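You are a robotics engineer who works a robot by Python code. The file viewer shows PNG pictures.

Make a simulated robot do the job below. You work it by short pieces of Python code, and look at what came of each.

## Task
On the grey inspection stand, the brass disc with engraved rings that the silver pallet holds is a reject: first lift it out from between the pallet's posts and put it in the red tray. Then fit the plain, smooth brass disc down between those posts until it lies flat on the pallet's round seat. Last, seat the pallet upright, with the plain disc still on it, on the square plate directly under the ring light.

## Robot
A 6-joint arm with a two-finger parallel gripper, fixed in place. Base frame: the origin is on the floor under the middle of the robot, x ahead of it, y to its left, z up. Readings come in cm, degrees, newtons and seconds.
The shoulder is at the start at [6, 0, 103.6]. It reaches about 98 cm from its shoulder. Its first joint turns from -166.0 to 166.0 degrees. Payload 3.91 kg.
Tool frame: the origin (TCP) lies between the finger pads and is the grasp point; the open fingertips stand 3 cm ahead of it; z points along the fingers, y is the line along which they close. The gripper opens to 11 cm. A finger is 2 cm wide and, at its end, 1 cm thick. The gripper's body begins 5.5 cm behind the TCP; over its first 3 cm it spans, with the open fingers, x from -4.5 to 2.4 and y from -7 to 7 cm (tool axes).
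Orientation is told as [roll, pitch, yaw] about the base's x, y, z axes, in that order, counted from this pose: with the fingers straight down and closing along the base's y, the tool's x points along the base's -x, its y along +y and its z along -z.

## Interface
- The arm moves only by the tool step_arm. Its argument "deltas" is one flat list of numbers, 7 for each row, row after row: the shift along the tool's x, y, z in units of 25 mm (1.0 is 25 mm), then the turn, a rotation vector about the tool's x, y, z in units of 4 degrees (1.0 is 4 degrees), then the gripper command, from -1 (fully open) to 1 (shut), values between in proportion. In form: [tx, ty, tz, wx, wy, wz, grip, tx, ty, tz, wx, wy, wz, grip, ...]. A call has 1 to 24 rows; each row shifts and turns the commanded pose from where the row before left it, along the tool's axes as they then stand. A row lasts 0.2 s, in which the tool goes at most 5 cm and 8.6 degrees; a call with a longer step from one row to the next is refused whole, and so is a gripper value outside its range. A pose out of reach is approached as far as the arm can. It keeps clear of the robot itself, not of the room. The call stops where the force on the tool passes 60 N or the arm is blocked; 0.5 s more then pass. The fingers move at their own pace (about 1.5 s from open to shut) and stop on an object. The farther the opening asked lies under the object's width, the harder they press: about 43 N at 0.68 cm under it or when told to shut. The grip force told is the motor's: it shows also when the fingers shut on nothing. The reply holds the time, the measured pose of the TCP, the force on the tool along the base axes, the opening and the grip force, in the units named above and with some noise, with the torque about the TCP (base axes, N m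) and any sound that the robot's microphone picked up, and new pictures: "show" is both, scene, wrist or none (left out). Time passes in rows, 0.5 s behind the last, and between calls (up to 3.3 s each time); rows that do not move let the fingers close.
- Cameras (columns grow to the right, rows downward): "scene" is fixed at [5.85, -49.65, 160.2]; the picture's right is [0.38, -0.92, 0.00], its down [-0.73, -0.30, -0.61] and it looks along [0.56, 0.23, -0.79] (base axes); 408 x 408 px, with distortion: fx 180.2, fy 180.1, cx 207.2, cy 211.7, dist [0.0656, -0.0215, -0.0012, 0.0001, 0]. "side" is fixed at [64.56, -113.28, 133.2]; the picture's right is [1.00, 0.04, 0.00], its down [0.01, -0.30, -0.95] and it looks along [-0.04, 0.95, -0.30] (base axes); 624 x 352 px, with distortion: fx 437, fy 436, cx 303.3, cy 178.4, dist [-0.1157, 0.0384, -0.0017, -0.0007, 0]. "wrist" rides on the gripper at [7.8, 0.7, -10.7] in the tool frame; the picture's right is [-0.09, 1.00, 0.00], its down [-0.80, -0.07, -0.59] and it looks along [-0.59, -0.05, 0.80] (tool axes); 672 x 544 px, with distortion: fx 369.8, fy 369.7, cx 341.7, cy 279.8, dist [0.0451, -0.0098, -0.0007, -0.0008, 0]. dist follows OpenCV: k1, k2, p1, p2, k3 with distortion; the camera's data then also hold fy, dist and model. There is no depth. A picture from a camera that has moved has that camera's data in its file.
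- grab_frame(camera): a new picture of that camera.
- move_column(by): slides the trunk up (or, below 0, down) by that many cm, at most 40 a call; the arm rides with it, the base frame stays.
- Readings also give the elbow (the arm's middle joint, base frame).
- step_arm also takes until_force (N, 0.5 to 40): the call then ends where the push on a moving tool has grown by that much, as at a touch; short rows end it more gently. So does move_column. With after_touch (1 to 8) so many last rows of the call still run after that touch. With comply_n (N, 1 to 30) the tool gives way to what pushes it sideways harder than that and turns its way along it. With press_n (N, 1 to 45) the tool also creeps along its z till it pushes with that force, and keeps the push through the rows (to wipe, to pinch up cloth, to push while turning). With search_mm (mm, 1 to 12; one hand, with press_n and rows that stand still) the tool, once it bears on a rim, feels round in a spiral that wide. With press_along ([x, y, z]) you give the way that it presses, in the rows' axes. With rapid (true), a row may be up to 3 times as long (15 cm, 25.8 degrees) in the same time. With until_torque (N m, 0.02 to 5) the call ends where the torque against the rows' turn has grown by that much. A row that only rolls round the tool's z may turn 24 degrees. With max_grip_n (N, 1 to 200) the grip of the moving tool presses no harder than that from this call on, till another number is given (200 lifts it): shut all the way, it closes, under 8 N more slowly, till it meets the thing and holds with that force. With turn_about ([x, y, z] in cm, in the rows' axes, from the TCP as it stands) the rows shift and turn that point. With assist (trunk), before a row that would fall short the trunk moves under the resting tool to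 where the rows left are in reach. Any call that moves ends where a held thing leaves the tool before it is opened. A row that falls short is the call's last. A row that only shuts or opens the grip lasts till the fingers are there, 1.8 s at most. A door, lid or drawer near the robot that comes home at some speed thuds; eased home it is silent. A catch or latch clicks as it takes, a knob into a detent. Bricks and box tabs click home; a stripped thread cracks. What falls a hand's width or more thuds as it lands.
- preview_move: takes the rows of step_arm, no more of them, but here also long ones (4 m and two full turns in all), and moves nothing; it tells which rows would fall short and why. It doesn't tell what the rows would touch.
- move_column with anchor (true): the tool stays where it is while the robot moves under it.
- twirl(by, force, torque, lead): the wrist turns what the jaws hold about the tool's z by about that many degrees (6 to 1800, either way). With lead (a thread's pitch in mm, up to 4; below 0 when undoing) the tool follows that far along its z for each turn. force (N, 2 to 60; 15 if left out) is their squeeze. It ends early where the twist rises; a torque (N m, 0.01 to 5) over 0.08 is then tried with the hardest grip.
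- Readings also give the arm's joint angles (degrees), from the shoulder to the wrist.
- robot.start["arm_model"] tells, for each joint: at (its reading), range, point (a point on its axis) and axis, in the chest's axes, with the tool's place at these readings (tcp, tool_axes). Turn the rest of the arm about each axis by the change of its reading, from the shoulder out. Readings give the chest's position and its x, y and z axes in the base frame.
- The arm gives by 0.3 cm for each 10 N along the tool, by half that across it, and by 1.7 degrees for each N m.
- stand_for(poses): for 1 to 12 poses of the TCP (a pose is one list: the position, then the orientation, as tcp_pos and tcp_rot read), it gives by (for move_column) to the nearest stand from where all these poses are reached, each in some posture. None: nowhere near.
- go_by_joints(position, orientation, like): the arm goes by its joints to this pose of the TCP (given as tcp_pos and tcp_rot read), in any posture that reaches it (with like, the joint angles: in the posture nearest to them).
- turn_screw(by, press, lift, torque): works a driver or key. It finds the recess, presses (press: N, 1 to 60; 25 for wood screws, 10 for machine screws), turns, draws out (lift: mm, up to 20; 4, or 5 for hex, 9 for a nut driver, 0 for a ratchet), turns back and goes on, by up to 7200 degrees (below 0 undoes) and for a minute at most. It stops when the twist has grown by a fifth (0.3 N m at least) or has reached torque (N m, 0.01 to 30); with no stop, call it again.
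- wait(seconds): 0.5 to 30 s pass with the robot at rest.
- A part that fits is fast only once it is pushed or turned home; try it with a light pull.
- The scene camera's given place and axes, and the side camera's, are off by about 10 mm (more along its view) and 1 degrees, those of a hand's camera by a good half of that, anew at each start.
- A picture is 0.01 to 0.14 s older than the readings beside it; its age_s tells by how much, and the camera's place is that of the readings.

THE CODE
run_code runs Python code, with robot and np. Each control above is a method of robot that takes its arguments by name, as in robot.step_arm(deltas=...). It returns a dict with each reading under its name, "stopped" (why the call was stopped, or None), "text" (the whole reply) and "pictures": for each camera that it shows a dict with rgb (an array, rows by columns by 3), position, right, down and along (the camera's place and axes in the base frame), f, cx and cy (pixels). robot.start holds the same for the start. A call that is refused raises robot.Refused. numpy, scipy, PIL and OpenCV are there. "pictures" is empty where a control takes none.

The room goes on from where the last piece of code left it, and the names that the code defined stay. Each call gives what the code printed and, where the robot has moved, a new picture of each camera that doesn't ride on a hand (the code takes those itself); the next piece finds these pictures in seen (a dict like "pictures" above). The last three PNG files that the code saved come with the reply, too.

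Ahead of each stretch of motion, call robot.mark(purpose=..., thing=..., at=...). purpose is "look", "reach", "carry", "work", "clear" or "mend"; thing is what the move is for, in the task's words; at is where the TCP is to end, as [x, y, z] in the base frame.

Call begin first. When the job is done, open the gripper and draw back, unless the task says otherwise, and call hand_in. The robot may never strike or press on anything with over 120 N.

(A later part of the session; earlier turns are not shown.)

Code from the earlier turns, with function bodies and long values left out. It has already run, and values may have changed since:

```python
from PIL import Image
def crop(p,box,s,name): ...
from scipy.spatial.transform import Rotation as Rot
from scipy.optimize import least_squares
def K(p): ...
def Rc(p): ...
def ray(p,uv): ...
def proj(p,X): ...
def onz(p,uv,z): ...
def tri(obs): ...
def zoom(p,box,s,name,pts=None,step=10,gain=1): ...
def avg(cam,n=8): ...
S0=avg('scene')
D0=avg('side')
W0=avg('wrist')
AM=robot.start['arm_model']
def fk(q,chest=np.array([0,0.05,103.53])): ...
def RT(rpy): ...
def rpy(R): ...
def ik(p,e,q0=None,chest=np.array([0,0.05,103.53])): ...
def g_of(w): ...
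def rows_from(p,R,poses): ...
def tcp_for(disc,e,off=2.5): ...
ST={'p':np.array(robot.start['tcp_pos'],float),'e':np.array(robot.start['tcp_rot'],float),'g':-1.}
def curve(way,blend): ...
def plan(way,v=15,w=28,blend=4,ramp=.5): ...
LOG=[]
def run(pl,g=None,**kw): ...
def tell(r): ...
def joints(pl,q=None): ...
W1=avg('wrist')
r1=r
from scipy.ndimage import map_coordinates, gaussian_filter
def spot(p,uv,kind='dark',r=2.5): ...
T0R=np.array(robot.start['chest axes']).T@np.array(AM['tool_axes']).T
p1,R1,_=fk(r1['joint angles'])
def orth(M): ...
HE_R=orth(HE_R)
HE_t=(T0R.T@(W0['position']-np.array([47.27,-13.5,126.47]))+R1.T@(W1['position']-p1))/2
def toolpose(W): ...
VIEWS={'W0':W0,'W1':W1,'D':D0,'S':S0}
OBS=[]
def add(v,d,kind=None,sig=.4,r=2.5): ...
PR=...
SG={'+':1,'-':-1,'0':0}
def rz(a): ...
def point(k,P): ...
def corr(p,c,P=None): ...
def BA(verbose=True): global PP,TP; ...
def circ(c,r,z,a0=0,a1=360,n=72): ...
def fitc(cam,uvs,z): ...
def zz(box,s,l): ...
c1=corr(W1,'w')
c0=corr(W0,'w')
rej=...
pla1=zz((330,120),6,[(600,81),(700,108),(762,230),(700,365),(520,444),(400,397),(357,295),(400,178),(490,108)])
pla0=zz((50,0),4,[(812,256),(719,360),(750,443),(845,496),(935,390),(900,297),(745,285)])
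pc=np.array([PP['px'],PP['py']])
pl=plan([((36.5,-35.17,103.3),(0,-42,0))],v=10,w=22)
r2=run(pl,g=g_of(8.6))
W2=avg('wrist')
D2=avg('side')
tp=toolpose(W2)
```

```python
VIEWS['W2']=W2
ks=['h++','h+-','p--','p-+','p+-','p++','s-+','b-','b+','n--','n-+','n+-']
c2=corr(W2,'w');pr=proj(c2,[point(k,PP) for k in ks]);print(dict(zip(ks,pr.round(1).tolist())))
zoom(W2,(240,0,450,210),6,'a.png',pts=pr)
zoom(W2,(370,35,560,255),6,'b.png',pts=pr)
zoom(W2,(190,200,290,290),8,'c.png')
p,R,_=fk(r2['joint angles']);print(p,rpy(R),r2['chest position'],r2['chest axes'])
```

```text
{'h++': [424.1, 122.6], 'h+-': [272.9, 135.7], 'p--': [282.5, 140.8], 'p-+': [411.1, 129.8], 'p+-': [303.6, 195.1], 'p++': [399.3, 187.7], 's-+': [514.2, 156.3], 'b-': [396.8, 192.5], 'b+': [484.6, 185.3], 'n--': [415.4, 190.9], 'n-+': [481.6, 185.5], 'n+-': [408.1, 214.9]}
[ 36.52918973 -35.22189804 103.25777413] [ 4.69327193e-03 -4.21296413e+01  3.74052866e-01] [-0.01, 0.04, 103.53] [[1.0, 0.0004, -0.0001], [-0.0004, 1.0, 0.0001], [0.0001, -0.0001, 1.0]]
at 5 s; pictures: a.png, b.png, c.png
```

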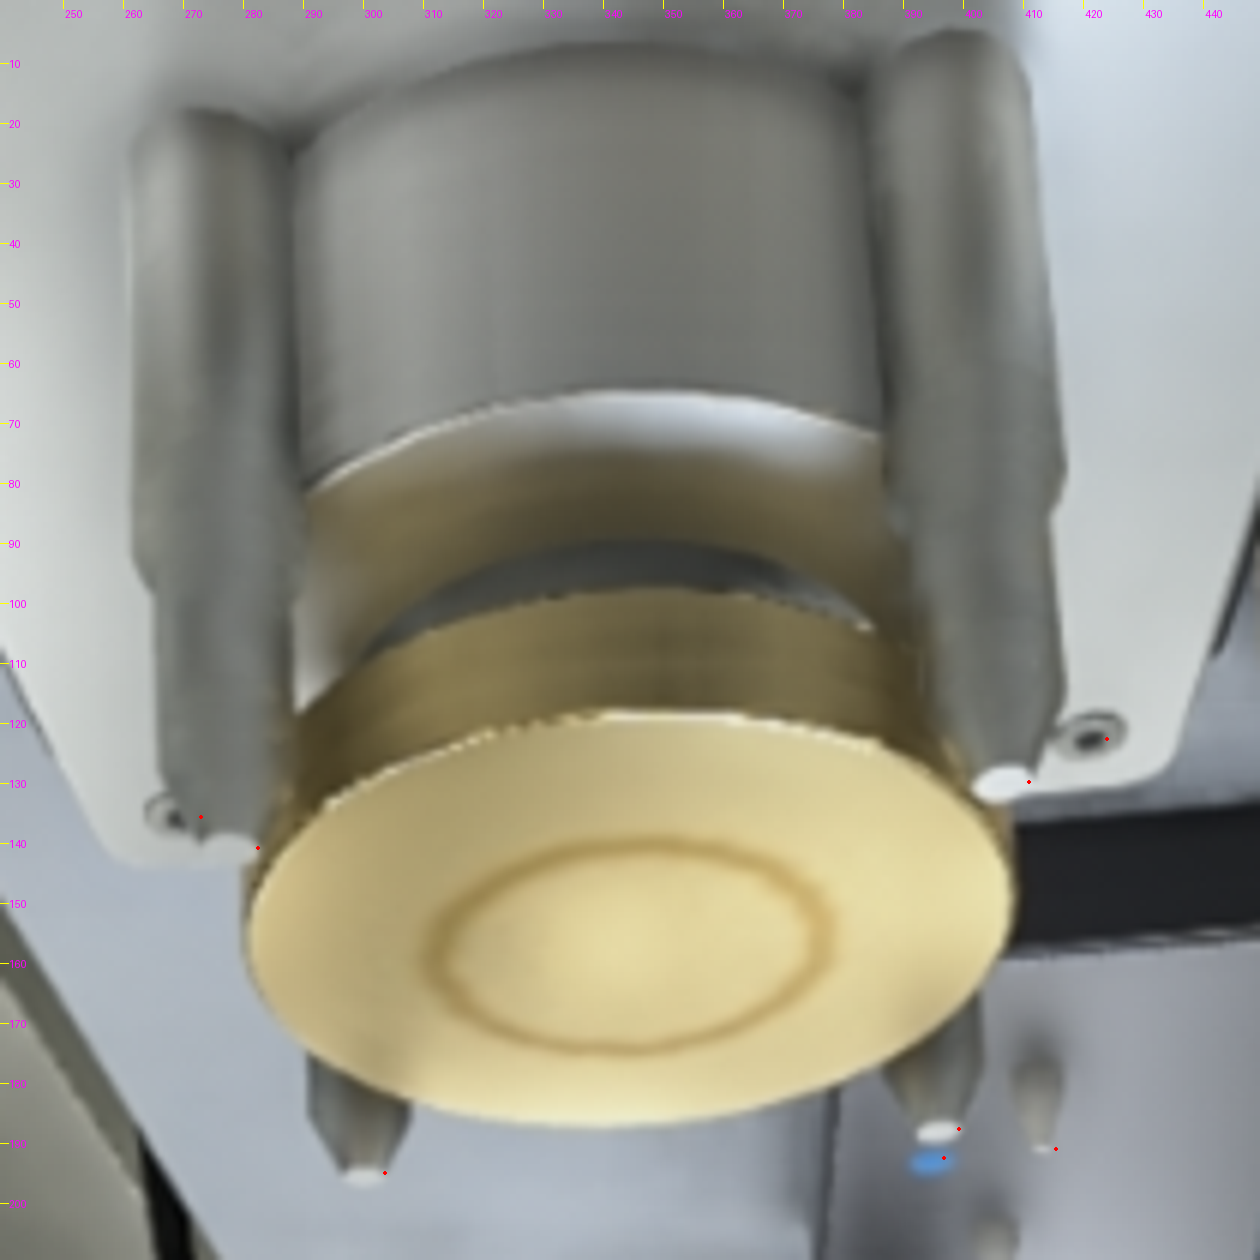

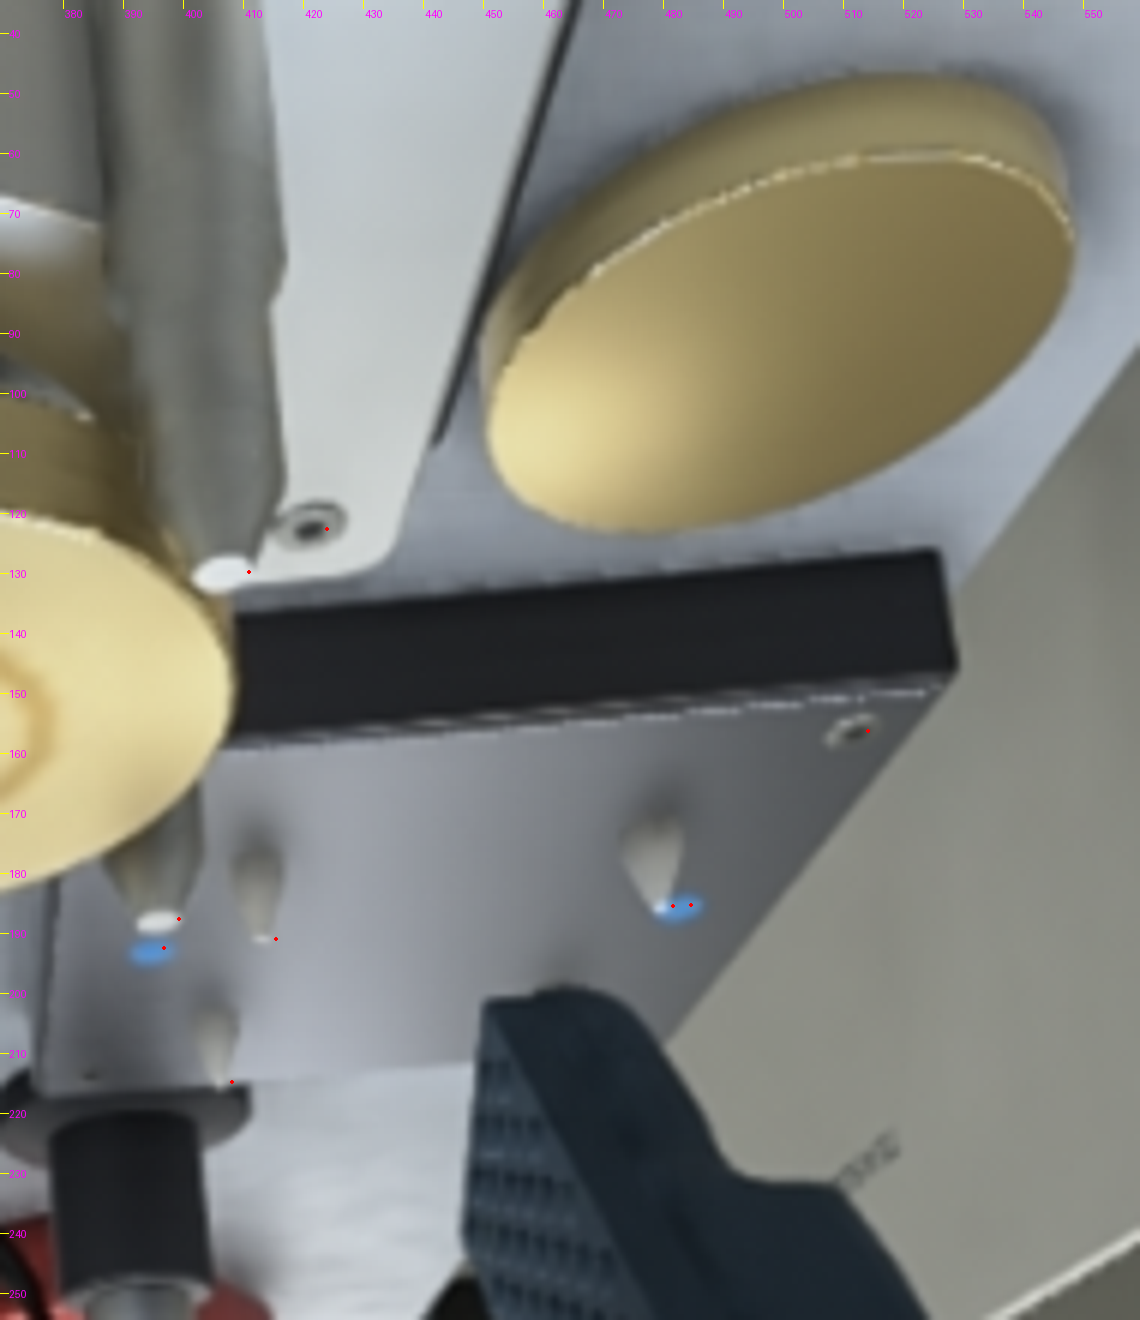

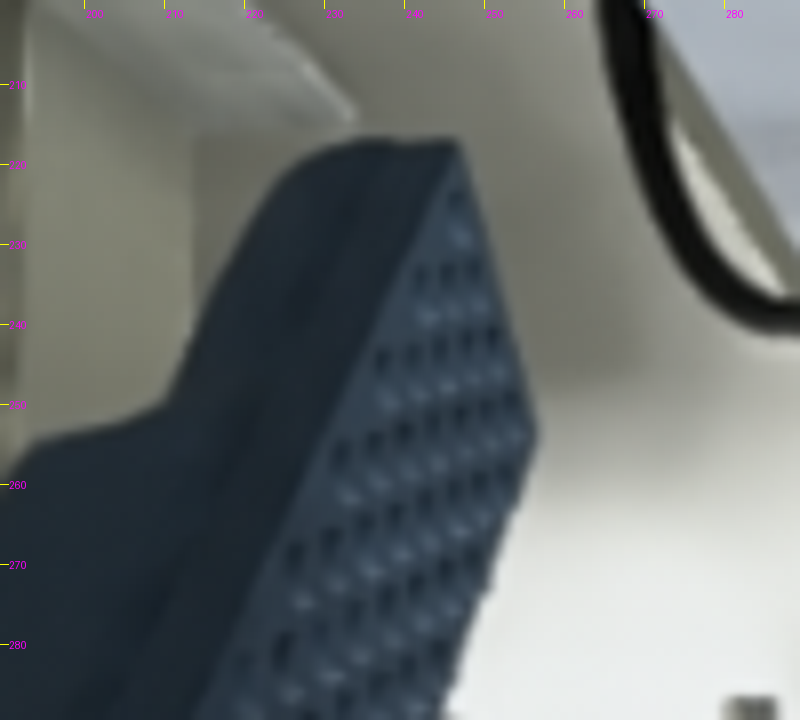

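```python
RD={'W0':robot.start,'W1':r1,'W2':r2}
RAW={k:VIEWS[k] for k in RD}
def meas(r):
    p,R,_=fk(r['joint angles'],np.zeros(3));Cx=np.array(r['chest axes']).T
    return (Cx@p+np.array(r['chest position'])+np.array(r['tcp_pos']))/2,orth(Cx@R+RT(r['tcp_rot']))
def setup():
    global HE_R,HE_t,TP0
    M={v:meas(RD[v]) for v in RD}
    HE_R=orth(sum(M[v][1].T@Rc(RAW[v]).T for v in RD));HE_t=np.mean([M[v][1].T@(RAW[v]['position']-M[v][0]) for v in RD],0)
    TP0={}
    for v in RD:
        p,R=toolpose(RAW[v]);TP0[v]=((2*M[v][0]+p)/3,orth(2*M[v][1]+R))
        for i in range(6): PR[v+'_'+str(i)]=(0,.05 if i<3 else .12)
def tpose(v,P):
    x=np.array([P[v+'_'+str(i)] for i in range(6)]);p,R=TP0[v];return p+x[:3],Rot.from_rotvec(np.radians(x[3:])).as_matrix()@R
def wcam(p,R,base,P=None):
    q=dict(base);q['position']=p+R@HE_t;q['right'],q['down'],q['along']=(R@HE_R).T;return corr(q,'w',P)
def cam(v,P=None):
    P=P or PP
    return wcam(*tpose(v,P),RAW[v],P) if v[0]=='W' else corr(VIEWS[v],v[0].lower(),P)
EXTRA=[]
def BA():
    global PP,TP
    setup();ks=list(PR);x0=np.array([PR[k][0] for k in ks],float);sg=np.array([PR[k][1] for k in ks])
    by={v:[o for o in OBS if o[0]==v] for v in VIEWS};by={v:l for v,l in by.items() if l};order=[o for v in by for o in by[v]]
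    def f(x):
        global TP
        P=dict(zip(ks,x));TP={v:tpose(v,P) for v in RD};pt={k:point(k,P) for k in {o[1] for o in OBS}}
        return np.concatenate([((proj(cam(v,P),[pt[o[1]] for o in l])-[o[2] for o in l])/np.array([[o[3]] for o in l])).ravel() for v,l in by.items()]+[(x-x0)/sg]+[np.atleast_1d(e(P)) for e in EXTRA])
    s=least_squares(f,np.array([PP.get(k,PR[k][0]) for k in ks]),loss='soft_l1',f_scale=2,x_scale=sg);f(s.x);PP=dict(zip(ks,s.x));sd=np.sqrt(np.diag(np.linalg.inv(s.jac.T@s.jac)))
    print(' '.join(f'{k}={PP[k]:.2f}±{d:.2f}' for k,d in zip(ks,sd) if '_' not in k));res=s.fun[:2*len(OBS)].reshape(-1,2);print('rms',np.sqrt((res**2).mean()))
    for v in RD: print(v,[round(float(PP[v+'_'+str(i)]),2) for i in range(6)],TP[v][0].round(2),rpy(TP[v][1]).round(2))
    for o,rr in zip(order,res):
        if np.abs(rr).max()>2: print(o[0],o[1],(rr*o[3]).round(2))
z2=lambda x,y:zz((240,0),6,[(x,y)])[0];z3=lambda x,y:zz((370,35),6,[(x,y)])[0]
add('W2',{'h++':z2(1089,740),'s-+':z3(855,732)},'dark',.35,3)
add('W2',{'b-':z2(933,1162)},'blue',.3,5)
add('W2',{'p-+':z2(1002,783),'p++':z2(937,1131),'p+-':z2(363,1177)},None,.35)
add('W2',{'p--':z2(232,850),'h+-':z2(177,819),'n--':z2(1044,1148),'n-+':z3(660,907),'n+-':z3(221,1083),'s+-':z3(90,1076)},None,.6)
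add('W2',{'f+-i@W2@8.6':(246.6,217),'f--i@W2@8.6':(256.8,253.7),'f++i@W2@8.6':z3(483,1000),'f-+i@W2@8.6':z3(463,1235)},None,1.)
z4=lambda x,y:zz((110,170),8,[(x,y)])[0]
add('D',{'f+-o@W2@8.6':z4(546,505),'f--i@W2@8.6':z4(611,442),'f++i@W2@8.6':z4(661,356),'f-+i@W2@8.6':z4(714,305)},None,.5)
BA()
c1=cam('W1');c0=cam('W0');c2=cam('W2')
rej2=zz((240,0),6,[(650,714),(490,737),(340,797),(248,930),(310,1052),(450,1112),(600,1128),(830,1090),(975,990),(1013,890),(870,743)])
pla2=zz((370,35),6,[(920,156),(780,178),(600,268),(487,425),(540,512),(650,534),(850,480),(1020,350),(1074,243),(1030,183)])
for z in (96.6,96.8,97,97.2): print(z,fitc(c1,rej,z),fitc(c2,rej2,z))
for z in (88.8,89,89.2): print(z,fitc(c0,pla0,z),fitc(c1,pla1,z),fitc(c2,pla2,z))
```

```text
px=39.80±0.07 py=-35.26±0.05 pa=0.07±0.19 hx=4.99±0.02 hy=4.99±0.02 hz=92.00±0.10 qx=2.74±0.02 qy=2.74±0.01 qz=97.40±0.09 tx=59.31±0.09 ty=-26.17±0.08 ta=0.06±0.19 sx=5.57±0.02 sy=5.29±0.02 tz=90.13±0.11 sdz=0.04±0.02 by=4.49±0.02 nx=3.09±0.05 ny=3.08±0.03 nz=1.34±0.04 fz=3.03±0.10 fw=0.96±0.02 fo=0.08±0.03 w0=-0.17±0.05 w1=0.55±0.08 w2=-0.86±0.12 w3=0.24±0.15 w4=-0.22±0.16 w5=-0.35±0.11 d0=-0.09±0.47 d1=0.23±0.42 d2=0.66±0.31 d3=0.57±0.25 d4=-0.25±0.28 d5=0.26±0.17 s0=0.20±0.50 s1=-0.25±0.54 s2=-1.30±0.36 s3=-0.20±0.38 s4=-0.11±0.36 s5=0.12±0.27
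rms 0.39725581388142533
W0 [-0.0, -0.01, -0.02, -0.01, -0.01, 0.0] [ 47.26 -13.51 126.44] [-0.01  0.03  0.01]
W1 [0.01, -0.02, 0.03, 0.0, 0.01, -0.0] [ 37.48 -31.17 110.94] [ -0.1  -11.98   0.38]
W2 [-0.01, 0.03, -0.02, -0.02, 0.01, 0.01] [ 36.53 -35.25 103.27] [  0.06 -42.13   0.36]
96.6 (array([ 39.953, -35.303,   3.216]), np.float64(0.042)) (array([ 40.328, -35.269,   3.265]), np.float64(0.027))
96.8 (array([ 39.848, -35.265,   3.189]), np.float64(0.042)) (array([ 39.978, -35.261,   3.2  ]), np.float64(0.026))
97 (array([ 39.743, -35.228,   3.162]), np.float64(0.041)) (array([ 39.628, -35.253,   3.134]), np.float64(0.026))
97.2 (array([ 39.638, -35.19 ,   3.136]), np.float64(0.041)) (array([ 39.277, -35.245,   3.069]), np.float64(0.025))
88.8 (array([ 47.033, -24.269,   3.198]), np.float64(0.026)) (array([ 47.138, -24.257,   3.178]), np.float64(0.024)) (array([ 47.226, -24.278,   3.144]), np.float64(0.049))
89 (array([ 47.002, -24.223,   3.185]), np.float64(0.026)) (array([ 47.014, -24.297,   3.158]), np.float64(0.024)) (array([ 46.952, -24.397,   3.109]), np.float64(0.049))
89.2 (array([ 46.97 , -24.178,   3.172]), np.float64(0.025)) (array([ 46.889, -24.338,   3.138]), np.float64(0.024)) (array([ 46.677, -24.516,   3.074]), np.float64(0.048))
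at 5 s; pictures: none, as the robot has not moved
```

```python
robot.mark(purpose='reach',thing='brass disc with engraved rings',at=[38.42,-35.2,98.62])
pl=plan([((38.42,-35.2,98.62),(0,-42,-0.2))],v=6)
n=len(pl);pl=np.r_[pl,pl[-1:],pl[-1:]]
r3=run(pl,g=[g_of(8.6)]*(n+1)+[1])
W3=avg('wrist');D3=avg('side')
Image.fromarray(W3['rgb']).resize((1344,1088),Image.BICUBIC).save('a.png')
zoom(D3,(110,170,250,290),8,'b.png')
```

```text
{'time_s': 8.2, 'tcp_pos': [38.39, -35.26, 98.58], 'tcp_rot': [0.3, -42.1, -0.3], 'force': [-0.2, -0.4, 0.6], 'moment': [0.04, 0.01, -0.01], 'width': 6.32, 'grasp_force': 43.1, 'joint angles': [62.1, 15.8, 0.0, 126.9, 71.2, 38.7, -120.8], 'stopped': None}
  aimed [ 38.42 -35.2   98.62   0.   -42.    -0.2 ] 9 rows
at 8 s; pictures: scene, side, a.png, b.png
```

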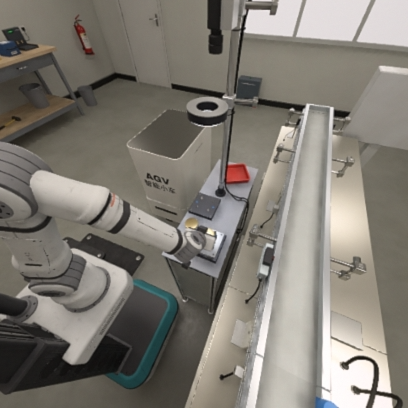

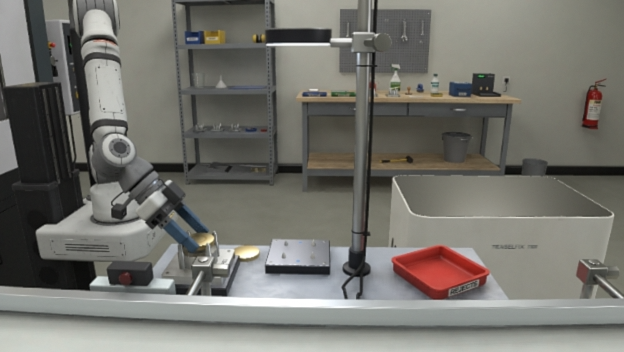

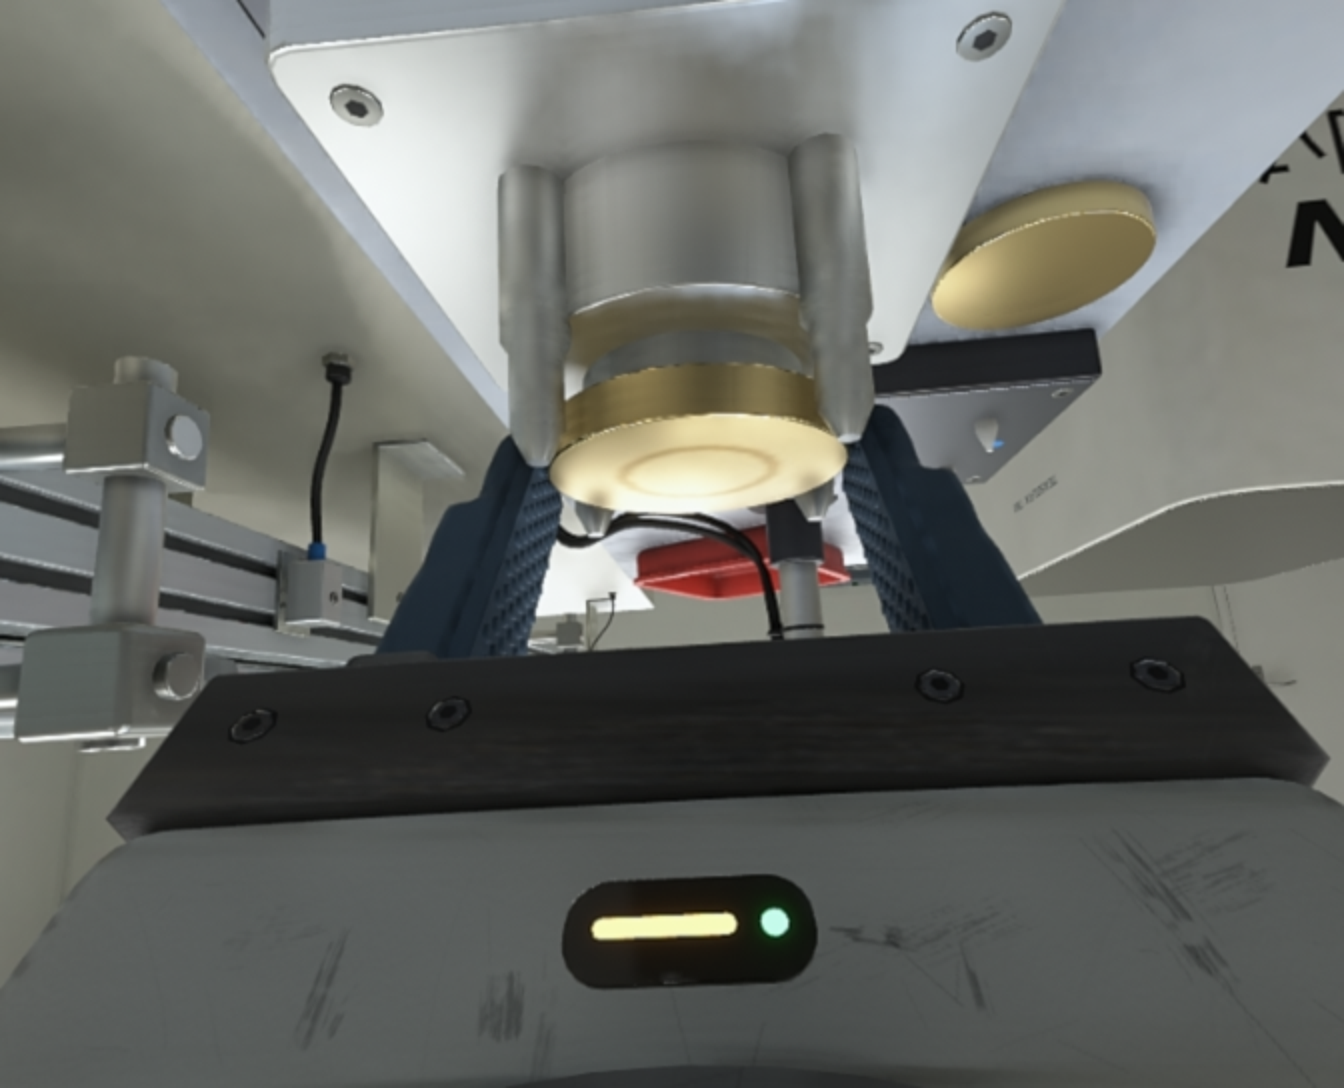

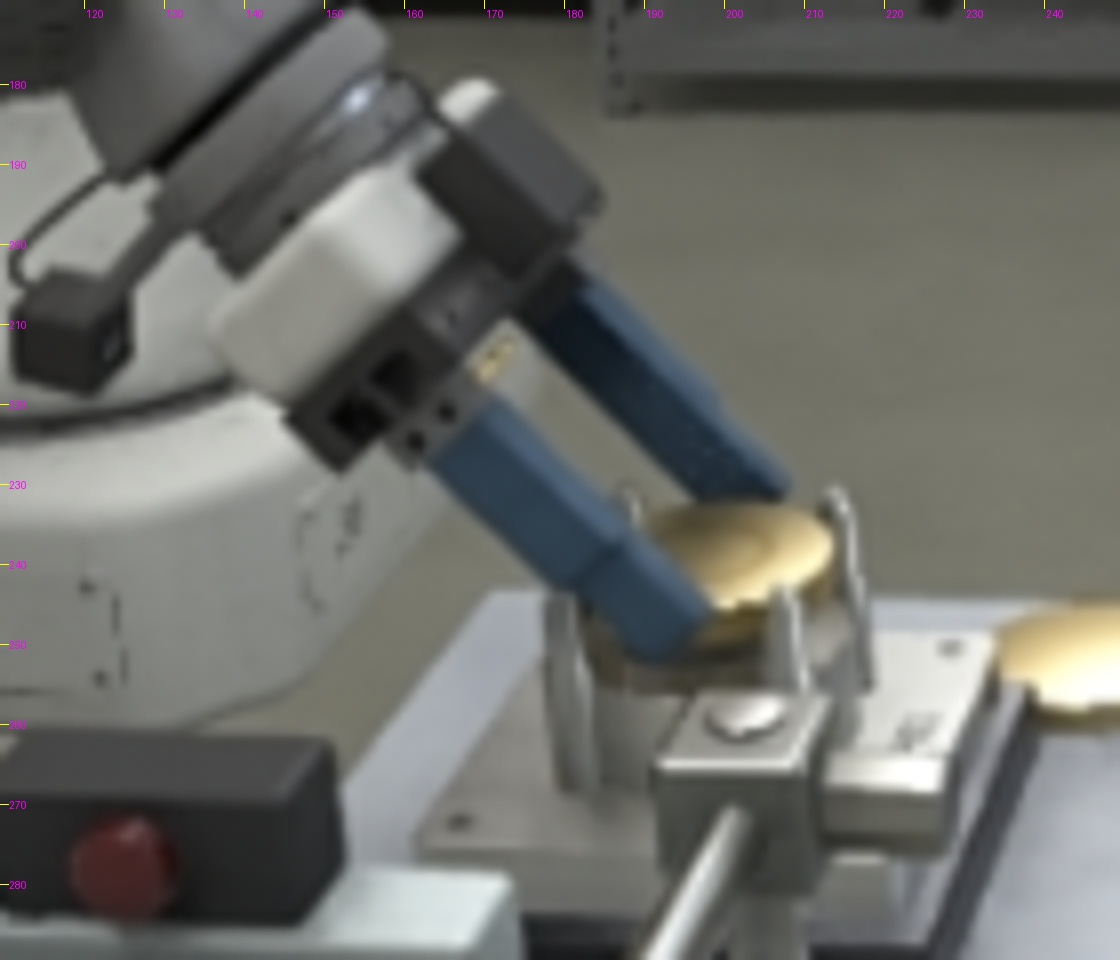

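```python
def addview(n,W,r): VIEWS[n]=W;RAW[n]=W;RD[n]=r
addview('W3',W3,r3)
add('W3',{'h--':(178,53),'h-+':(492,19)},'dark',.4,7)
add('W3',{'s-+':(530.5,196.5)},'dark',.5,2)
add('W3',{'p+-':(296,267.3),'p++':(407,259.3),'p-+':(424,219),'p--':(269,231.5),'n-+':(494,224.5)},None,.8)
BA()
cD=cam('D');cS=cam('S');c0=cam('W0');c1=cam('W1');c2=cam('W2');c3=cam('W3')
print('pole base',tri([(cD,(356,266.5)),(cS,(220,192)),(c0,(255,266))]))
print('pole tie',tri([(cD,(357.5,231)),(c2,(395,281))]),'clamp',tri([(cS,(228.5,95.5)),(cD,(363,31.5))]))
print('ring',tri([(cD,(298,28.5)),(cS,(206.8,105.8))]))
print('tray',tri([(cD,(437,290)),(c2,(316,268))]),tri([(cD,(439,244.5)),(c2,(417,267))]),tri([(cD,(489,271)),(c2,(355,277.5))]),tri([(cD,(391,259.5)),(c0,(262,303))]))
TR=np.array([onz(cD,uv,91.1) for uv in [(391,259.5),(439,244.5),(489,271),(437,290)]]);print(TR.round(1),TR.mean(0))
print('table',tri([(cD,(472,247.3)),(cS,(219,158.5))]),tri([(c2,z3(938,549)),(c1,zz((330,120),6,[(770,506)])[0])]))
```

```text
px=39.79±0.07 py=-35.25±0.04 pa=0.05±0.18 hx=4.98±0.02 hy=4.98±0.02 hz=92.03±0.08 qx=2.74±0.02 qy=2.74±0.01 qz=97.43±0.08 tx=59.29±0.08 ty=-26.17±0.07 ta=0.05±0.18 sx=5.56±0.02 sy=5.29±0.02 tz=90.15±0.09 sdz=0.04±0.02 by=4.49±0.02 nx=3.09±0.05 ny=3.08±0.03 nz=1.33±0.04 fz=3.01±0.10 fw=0.95±0.02 fo=0.08±0.03 w0=-0.21±0.05 w1=0.52±0.08 w2=-0.86±0.11 w3=0.21±0.12 w4=-0.20±0.15 w5=-0.33±0.10 d0=-0.12±0.46 d1=0.21±0.41 d2=0.72±0.28 d3=0.57±0.24 d4=-0.24±0.28 d5=0.26±0.17 s0=0.18±0.49 s1=-0.26±0.54 s2=-1.27±0.35 s3=-0.20±0.38 s4=-0.11±0.35 s5=0.13±0.27
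rms 0.4212425554249248
W0 [-0.0, -0.01, -0.02, -0.02, 0.01, -0.01] [ 47.25 -13.52 126.44] [-0.03  0.03 -0.01]
W1 [0.02, -0.01, 0.03, 0.0, 0.03, -0.02] [ 37.48 -31.17 110.94] [ -0.1  -11.98   0.36]
W2 [0.0, 0.06, 0.0, -0.04, 0.04, -0.02] [ 36.54 -35.24 103.28] [ 4.000e-02 -4.212e+01  3.400e-01]
W3 [-0.02, -0.03, -0.02, 0.01, -0.06, 0.06] [ 38.4  -35.25  98.62] [  0.28 -42.08  -0.21]
pole base (array([ 71.55, -30.22,  88.67]), [np.float64(0.04), np.float64(0.04), np.float64(0.07)])
pole tie (array([ 71.62, -30.27,  96.98]), [np.float64(0.11), np.float64(0.11)]) clamp (array([ 71.45, -30.56, 135.66]), [np.float64(0.13), np.float64(0.13)])
ring (array([ 59.66, -27.52, 136.51]), [np.float64(0.04), np.float64(0.04)])
tray (array([ 85.54, -42.57,  90.87]), [np.float64(0.29), np.float64(0.29)]) (array([ 90.35, -24.19,  91.06]), [np.float64(0.01), np.float64(0.01)]) (array([ 97.51, -35.87,  90.77]), [np.float64(0.02), np.float64(0.02)]) (array([ 78.53, -30.21,  90.13]), [np.float64(0.4), np.float64(0.4)])
[[ 78.6 -31.6  91.1]
 [ 90.3 -24.3  91.1]
 [ 97.3 -36.4  91.1]
 [ 85.2 -43.5  91.1]] [ 87.85732411 -33.93283833  91.1       ]
table (array([ 99.73, -19.35,  88.13]), [np.float64(0.07), np.float64(0.07)]) (array([ 52.6 , -19.9 ,  88.06]), [np.float64(0.0), np.float64(0.0)])
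at 8 s; pictures: none, as the robot has not moved
```

```python
POLE=np.array([71.6,-30.3]);RING=np.array([59.6,-27.3])
def boxpts(x,y,z): return np.array([[a,b,c] for a in np.linspace(*x,5) for b in np.linspace(*y,13) for c in np.linspace(*z,5)])
HAND=np.r_[boxpts((-4.5,2.6),(-7,7),(-10.5,-5.5)),boxpts((-1.2,1.2),(-6,6),(-5.5,3)),boxpts((6,11),(-2,3.5),(-13.5,-9)),boxpts((-2,3),(-3.2,3.2),(0,5.5))]
def clear(pl,q=None,chest=np.array([0,0.05,103.53])):
    q=np.array(LOG[-1]['joint angles']) if q is None else q
    for x in pl:
        q,err=ik(x[:3],x[3:],q,chest);p,R,pts=fk(q,chest);H=HAND@R.T+p
        arm=np.r_[np.linspace(pts[3],pts[4],6),np.linspace(pts[4],pts[5],20),np.linspace(pts[5],p-10*R[:,2],8)]
        dr=np.hypot(np.clip(np.linalg.norm(arm[:,:2]-RING,axis=1)-6.6,0,None),np.clip(133-arm[:,2],0,None)).min()-5.5
        print(x.round(1),q.round(0),round(err,2),'hand-pole %.1f arm-pole %.1f ring %.1f'%(np.linalg.norm(H[:,:2]-POLE,axis=1).min()-1.5,np.linalg.norm(arm[:,:2]-POLE,axis=1).min()-1.5-5,dr))
    return q
DT=RT([0,-42,0]).T@np.array([1.39,0,-2.62])   # disc underside centre in tool
def T1(d,yaw): return (np.array(d)-RT([0,-42,yaw])@DT,(0,-42,yaw))
way=[((38.42,-35.2,104),(0,-42,-0.2)),T1((66,-15.5,99),0),T1((84.5,-18,96.5),-26),T1((88,-33.3,94),-52)]
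plA=plan(way,v=17,w=24,blend=[2.6,8,8]);print(len(plA))
q=clear(plA)
clear([np.r_[T1((88,-33.3,88.5),-52)]],q)
print(robot.preview_move(deltas=rows_from(ST['p'],RT(ST['e']),[(x[:3],RT(x[3:]),1) for x in list(plA[::2])+[plA[-1],np.r_[T1((88,-33.3,88.3),-52)]]]))['text'])
```

```text
25
[ 38.4 -35.2  99.3   0.  -42.   -0.2] [  62.   15.    0.  127.   70.   39. -119.] 0.0 hand-pole 26.6 arm-pole 33.7 ring 27.5
[ 38.4 -35.2 101.2   0.  -42.   -0.2] [  62.   13.    0.  126.   67.   40. -115.] 0.0 hand-pole 26.6 arm-pole 33.7 ring 27.2
[ 39.5 -34.4 103.7   0.  -42.   -0.2] [  60.   10.    0.  125.   63.   40. -108.] 0.0 hand-pole 25.4 arm-pole 32.5 ring 24.7
[ 42.1 -32.4 103.7   0.  -42.   -0.2] [  55.   10.    0.  125.   65.   37. -106.] 0.0 hand-pole 22.8 arm-pole 29.7 ring 22.5
[ 44.8 -30.4 103.4   0.  -42.   -0.2] [  51.   10.    0.  125.   67.   34. -105.] 0.0 hand-pole 20.2 arm-pole 27.0 ring 20.6
[ 4.740e+01 -2.850e+01  1.032e+02  0.000e+00 -4.200e+01 -1.000e-01] [  46.   11.    0.  125.   69.   31. -103.] 0.0 hand-pole 17.6 arm-pole 24.5 ring 18.7
[ 5.00e+01 -2.65e+01  1.03e+02  0.00e+00 -4.20e+01 -1.00e-01] [  41.   11.    0.  124.   70.   28. -101.] 0.0 hand-pole 15.0 arm-pole 22.1 ring 16.8
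[ 5.260e+01 -2.460e+01  1.027e+02  0.000e+00 -4.200e+01 -1.000e-01] [ 37.  13.   0. 123.  71.  25. -98.] 0.0 hand-pole 12.6 arm-pole 19.9 ring 15.2
[ 5.520e+01 -2.260e+01  1.025e+02  0.000e+00 -4.200e+01 -1.000e-01] [ 33.  14.   0. 121.  72.  22. -96.] 0.0 hand-pole 10.6 arm-pole 17.9 ring 13.8
[ 5.780e+01 -2.060e+01  1.022e+02  0.000e+00 -4.200e+01 -1.000e-01] [ 28.  16.   0. 119.  71.  20. -92.] 0.0 hand-pole 9.3 arm-pole 16.2 ring 12.8
[ 60.5 -18.8 102.    0.  -42.   -0.4] [ 25.  18.   0. 117.  70.  17. -87.] 0.0 hand-pole 8.4 arm-pole 14.7 ring 11.9
[ 63.4 -17.4 101.7   0.  -42.   -1.7] [ 21.  20.   0. 113.  65.  14. -79.] 0.0 hand-pole 7.2 arm-pole 13.3 ring 11.2
[ 66.5 -16.5 101.3   0.  -42.   -4.1] [ 18.  24.   0. 109.  56.  12. -66.] 0.0 hand-pole 6.5 arm-pole 12.0 ring 10.7
[ 69.8 -16.2 100.9   0.  -42.   -7.5] [ 16.  27.   0. 103.  37.  10. -43.] 0.0 hand-pole 6.3 arm-pole 10.7 ring 10.2
[ 73.  -16.4 100.5   0.  -42.  -11.7] [ 14.  31.   0.  97.  10.  10. -12.] 0.0 hand-pole 5.7 arm-pole 9.6 ring 9.9
[ 76.2 -16.7 100.1   0.  -42.  -16.2] [ 13.  36.   0.  90. -11.  12.  13.] 0.0 hand-pole 5.9 arm-pole 9.1 ring 9.8
[ 79.1 -17.5  99.6   0.  -42.  -20.8] [ 12.  40.   0.  83. -22.  16.  28.] 0.0 hand-pole 6.2 arm-pole 8.8 ring 9.8
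[ 81.3 -18.7  99.2   0.  -42.  -25.5] [ 12.  44.   0.  77. -27.  21.  36.] 0.0 hand-pole 6.2 arm-pole 8.4 ring 9.8
[ 83.1 -20.4  98.7   0.  -42.  -30.1] [ 12.  48.   0.  70. -30.  25.  41.] 0.0 hand-pole 5.8 arm-pole 7.9 ring 9.7
[ 84.4 -22.5  98.3   0.  -42.  -34.7] [ 12.  51.   0.  64. -32.  29.  45.] 0.0 hand-pole 5.2 arm-pole 7.2 ring 9.7
[ 85.2 -25.   97.8   0.  -42.  -39.3] [ 13.  55.   0.  57. -32.  33.  48.] 0.0 hand-pole 4.3 arm-pole 6.3 ring 9.7
[ 85.9 -27.6  97.4   0.  -42.  -43.9] [ 15.  59.   0.  50. -33.  38.  50.] 0.0 hand-pole 3.4 arm-pole 5.4 ring 10.1
[ 86.6 -30.1  97.    0.  -42.  -48.3] [ 16.  63.   0.  41. -32.  43.  50.] 0.0 hand-pole 2.9 arm-pole 4.8 ring 11.1
[ 87.  -31.7  96.7   0.  -42.  -51.1] [ 16.  67.   0.  34. -32.  47.  50.] 0.0 hand-pole 3.0 arm-pole 4.3 ring 12.2
[ 87.1 -32.2  96.6   0.  -42.  -52. ] [ 16.  69.   0.  31. -31.  49.  50.] 0.0 hand-pole 3.1 arm-pole 4.1 ring 12.8
[ 87.1 -32.2  91.1   0.  -42.  -52. ] [ 16.  72.   0.  34. -34.  44.  54.] 0.0 hand-pole 3.1 arm-pole 4.1 ring 15.5
every row is in reach
at 8 s; pictures: scene, side
```

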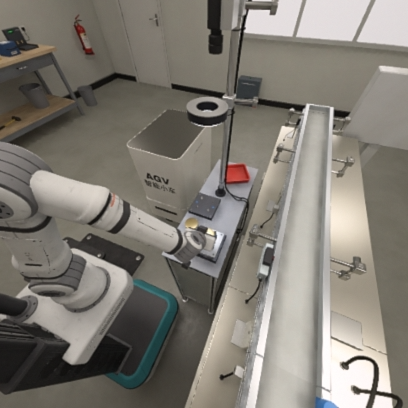

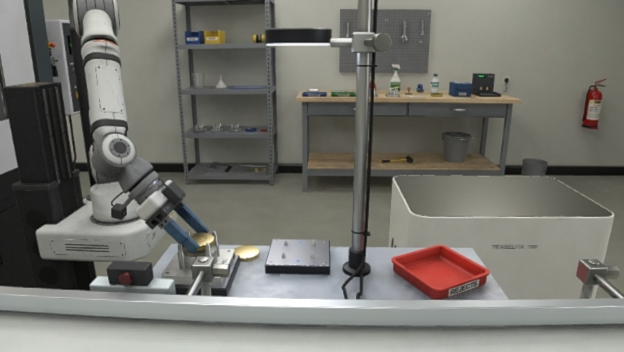

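```python
end=T1((88,-33.3,88.4),-52)
robot.mark(purpose='carry',thing='brass disc with engraved rings',at=[float(x) for x in end[0].round(1)])
r4=run(plan([((38.42,-35.2,102.2),(0,-42,-0.2))],v=5))
W4=avg('wrist');D4=avg('side')
Image.fromarray(W4['rgb']).resize((1344,1088),Image.BICUBIC).save('a.png')
zoom(D4,(110,170,250,290),8,'b.png')
way=[((64,-16,103),(0,-29,0)),((83.5,-17.5,99),(0,-37,-26)),T1((88,-33.3,93.5),-52)]
plA=plan(way,v=17,w=24,blend=[8,8]);print(len(plA));q=clear(plA)
```

```text
{'time_s': 10.2, 'tcp_pos': [38.42, -35.33, 102.18], 'tcp_rot': [0.2, -42.1, -0.3], 'force': [0.4, 0.0, -2.2], 'moment': [0.0, 0.05, 0.03], 'width': 6.32, 'grasp_force': 42.7, 'joint angles': [62.2, 12.0, 0.0, 125.0, 64.8, 40.9, -112.6], 'stopped': None}
  aimed [ 38.42 -35.2  102.2    0.   -42.    -0.2 ] 7 rows
23
[ 39.  -34.8 102.2   0.  -41.7  -0.2] [  61.   12.    0.  125.   65.   40. -112.] 0.0 hand-pole 26.0 arm-pole 33.0 ring 26.2
[ 40.6 -33.6 102.3   0.  -40.9  -0.2] [  58.   11.    0.  125.   64.   38. -109.] 0.0 hand-pole 24.4 arm-pole 31.2 ring 24.5
[ 43.2 -31.6 102.3   0.  -39.6  -0.2] [  53.   11.    0.  125.   63.   35. -103.] 0.0 hand-pole 21.9 arm-pole 28.3 ring 21.9
[ 4.590e+01 -2.960e+01  1.024e+02  0.000e+00 -3.820e+01 -1.000e-01] [ 47.  11.   0. 124.  60.  31. -97.] 0.0 hand-pole 19.2 arm-pole 25.4 ring 19.0
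[ 4.860e+01 -2.750e+01  1.025e+02  0.000e+00 -3.680e+01 -1.000e-01] [ 42.  12.   0. 122.  57.  29. -89.] 0.0 hand-pole 16.6 arm-pole 22.6 ring 16.3
[ 5.130e+01 -2.550e+01  1.026e+02  0.000e+00 -3.540e+01 -1.000e-01] [ 37.  13.   0. 120.  51.  27. -80.] 0.0 hand-pole 14.0 arm-pole 20.0 ring 13.8
[ 5.400e+01 -2.350e+01  1.027e+02  0.000e+00 -3.410e+01 -1.000e-01] [ 33.  14.   0. 118.  45.  25. -70.] 0.0 hand-pole 11.8 arm-pole 17.6 ring 11.6
[ 5.680e+01 -2.140e+01  1.028e+02  0.000e+00 -3.270e+01 -1.000e-01] [ 28.  16.   0. 115.  37.  25. -59.] 0.0 hand-pole 10.2 arm-pole 15.6 ring 9.9
[ 59.6 -19.5 102.8   0.  -31.4  -0.3] [ 24.  18.   0. 111.  30.  25. -49.] 0.0 hand-pole 9.1 arm-pole 13.9 ring 8.6
[ 62.6 -18.  102.7   0.  -30.7  -1.5] [ 21.  21.   0. 106.  23.  25. -38.] 0.0 hand-pole 7.6 arm-pole 12.3 ring 7.8
[ 65.8 -17.  102.4   0.  -30.7  -3.8] [ 18.  24.   0. 102.  17.  25. -28.] 0.0 hand-pole 6.5 arm-pole 11.0 ring 7.4
[ 69.2 -16.6 101.9   0.  -31.3  -7.1] [ 16.  28.   0.  96.  11.  25. -18.] 0.0 hand-pole 5.6 arm-pole 9.8 ring 7.4
[ 72.5 -16.7 101.3   0.  -32.5 -11.3] [15. 32.  0. 91.  4. 25. -7.] 0.0 hand-pole 5.1 arm-pole 8.8 ring 7.6
[ 75.8 -16.9 100.6   0.  -33.8 -15.7] [13. 36.  0. 85. -3. 25.  5.] 0.0 hand-pole 5.5 arm-pole 8.4 ring 8.1
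[ 78.9 -17.5  99.9   0.  -35.2 -20.3] [ 12.  41.   0.  78. -10.  26.  16.] 0.0 hand-pole 6.0 arm-pole 8.4 ring 8.5
[ 81.3 -18.7  99.3   0.  -36.4 -25. ] [ 12.  45.   0.  72. -16.  28.  25.] 0.0 hand-pole 6.1 arm-pole 8.3 ring 8.9
[ 83.1 -20.3  98.7   0.  -37.5 -29.6] [ 12.  49.   0.  66. -21.  31.  32.] 0.0 hand-pole 5.9 arm-pole 7.9 ring 9.2
[ 84.5 -22.4  98.1   0.  -38.6 -34.3] [ 13.  52.   0.  60. -25.  33.  38.] 0.0 hand-pole 5.3 arm-pole 7.3 ring 9.5
[ 85.3 -24.9  97.6   0.  -39.5 -39. ] [ 14.  56.   0.  55. -28.  36.  43.] 0.0 hand-pole 4.4 arm-pole 6.4 ring 9.7
[ 86.  -27.5  97.    0.  -40.4 -43.8] [ 15.  60.   0.  48. -30.  39.  47.] 0.0 hand-pole 3.5 arm-pole 5.4 ring 10.2
[ 86.6 -30.1  96.5   0.  -41.3 -48.2] [ 16.  64.   0.  41. -31.  43.  49.] 0.0 hand-pole 3.0 arm-pole 4.9 ring 11.3
[ 87.  -31.7  96.2   0.  -41.8 -51.1] [ 16.  68.   0.  34. -32.  47.  50.] 0.0 hand-pole 3.0 arm-pole 4.3 ring 12.5
[ 87.1 -32.2  96.1   0.  -42.  -52. ] [ 16.  69.   0.  31. -32.  48.  50.] 0.0 hand-pole 3.1 arm-pole 4.1 ring 13.0
at 10 s; pictures: scene, side, a.png, b.png
```

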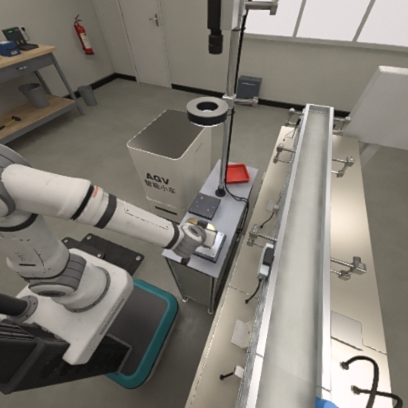

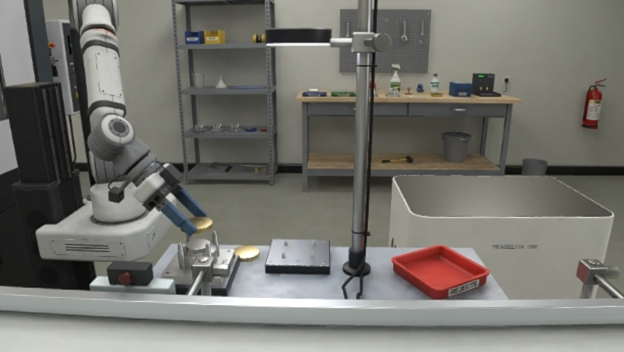

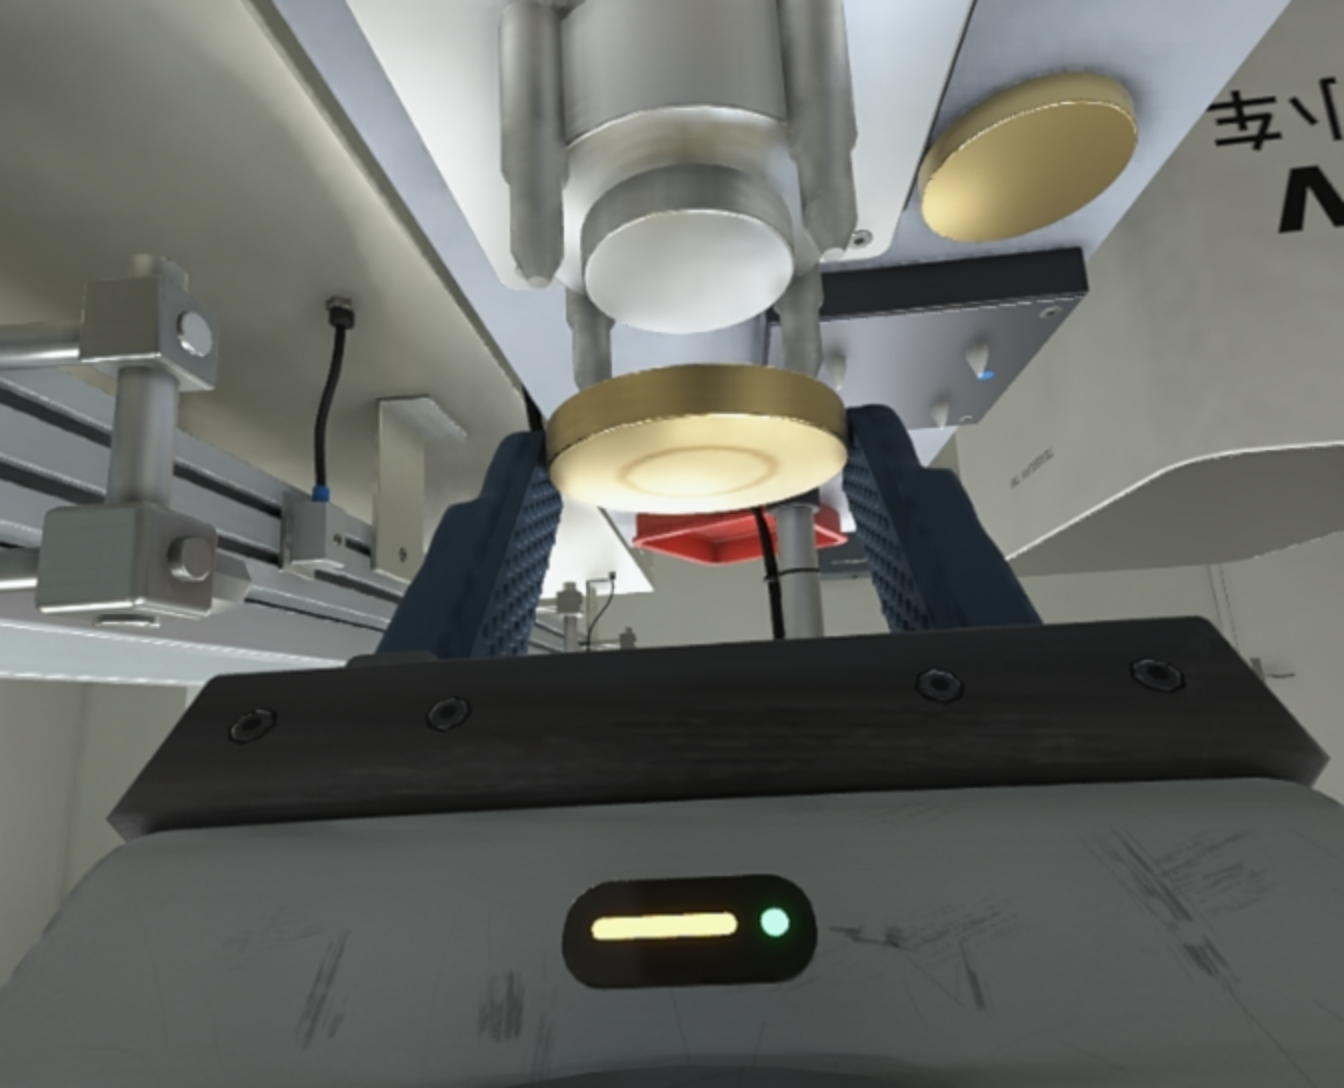

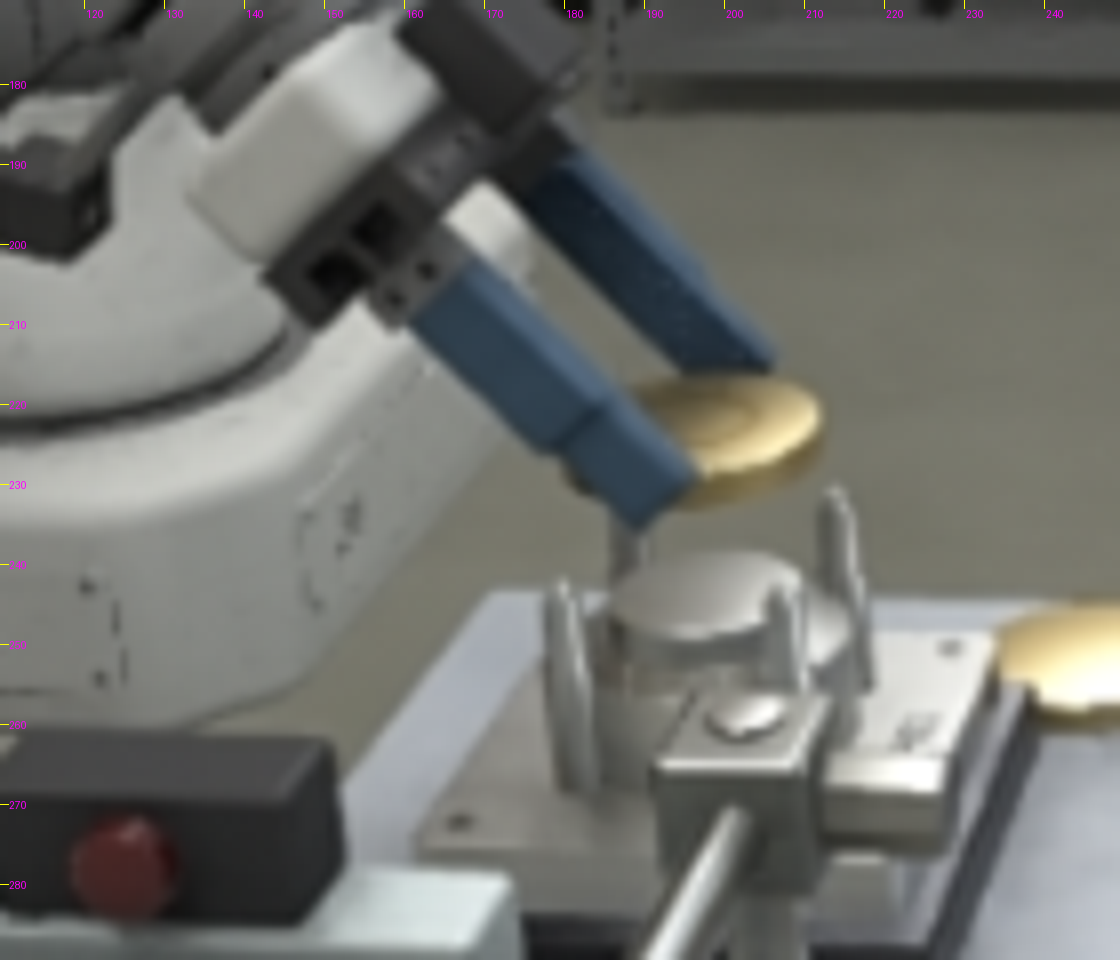

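```python
robot.mark(purpose='carry',thing='brass disc with engraved rings',at=[float(x) for x in end[0].round(1)])
r5=run(plA);print(r5['chest position'])
W5=avg('wrist');D5=avg('side');S5=avg('scene')
Image.fromarray(W5['rgb']).resize((1344,1088),Image.BICUBIC).save('a.png')
zoom(D5,(320,140,520,310),6,'b.png')
zoom(S5,(180,120,280,220),10,'c.png')
```

```text
{'time_s': 15.1, 'tcp_pos': [87.26, -32.27, 96.13], 'tcp_rot': [-0.2, -41.9, -51.7], 'force': [0.5, -0.7, -3.2], 'moment': [0.02, 0.01, 0.0], 'width': 6.32, 'grasp_force': 42.6, 'joint angles': [16.5, 69.2, 0.0, 31.0, -31.4, 48.2, 50.0], 'stopped': None}
  aimed [ 87.14 -32.2   96.12   0.   -42.   -52.  ] 23 rows
[0.02, 0.03, 103.61]
at 15 s; pictures: scene, side, a.png, b.png, c.png
```

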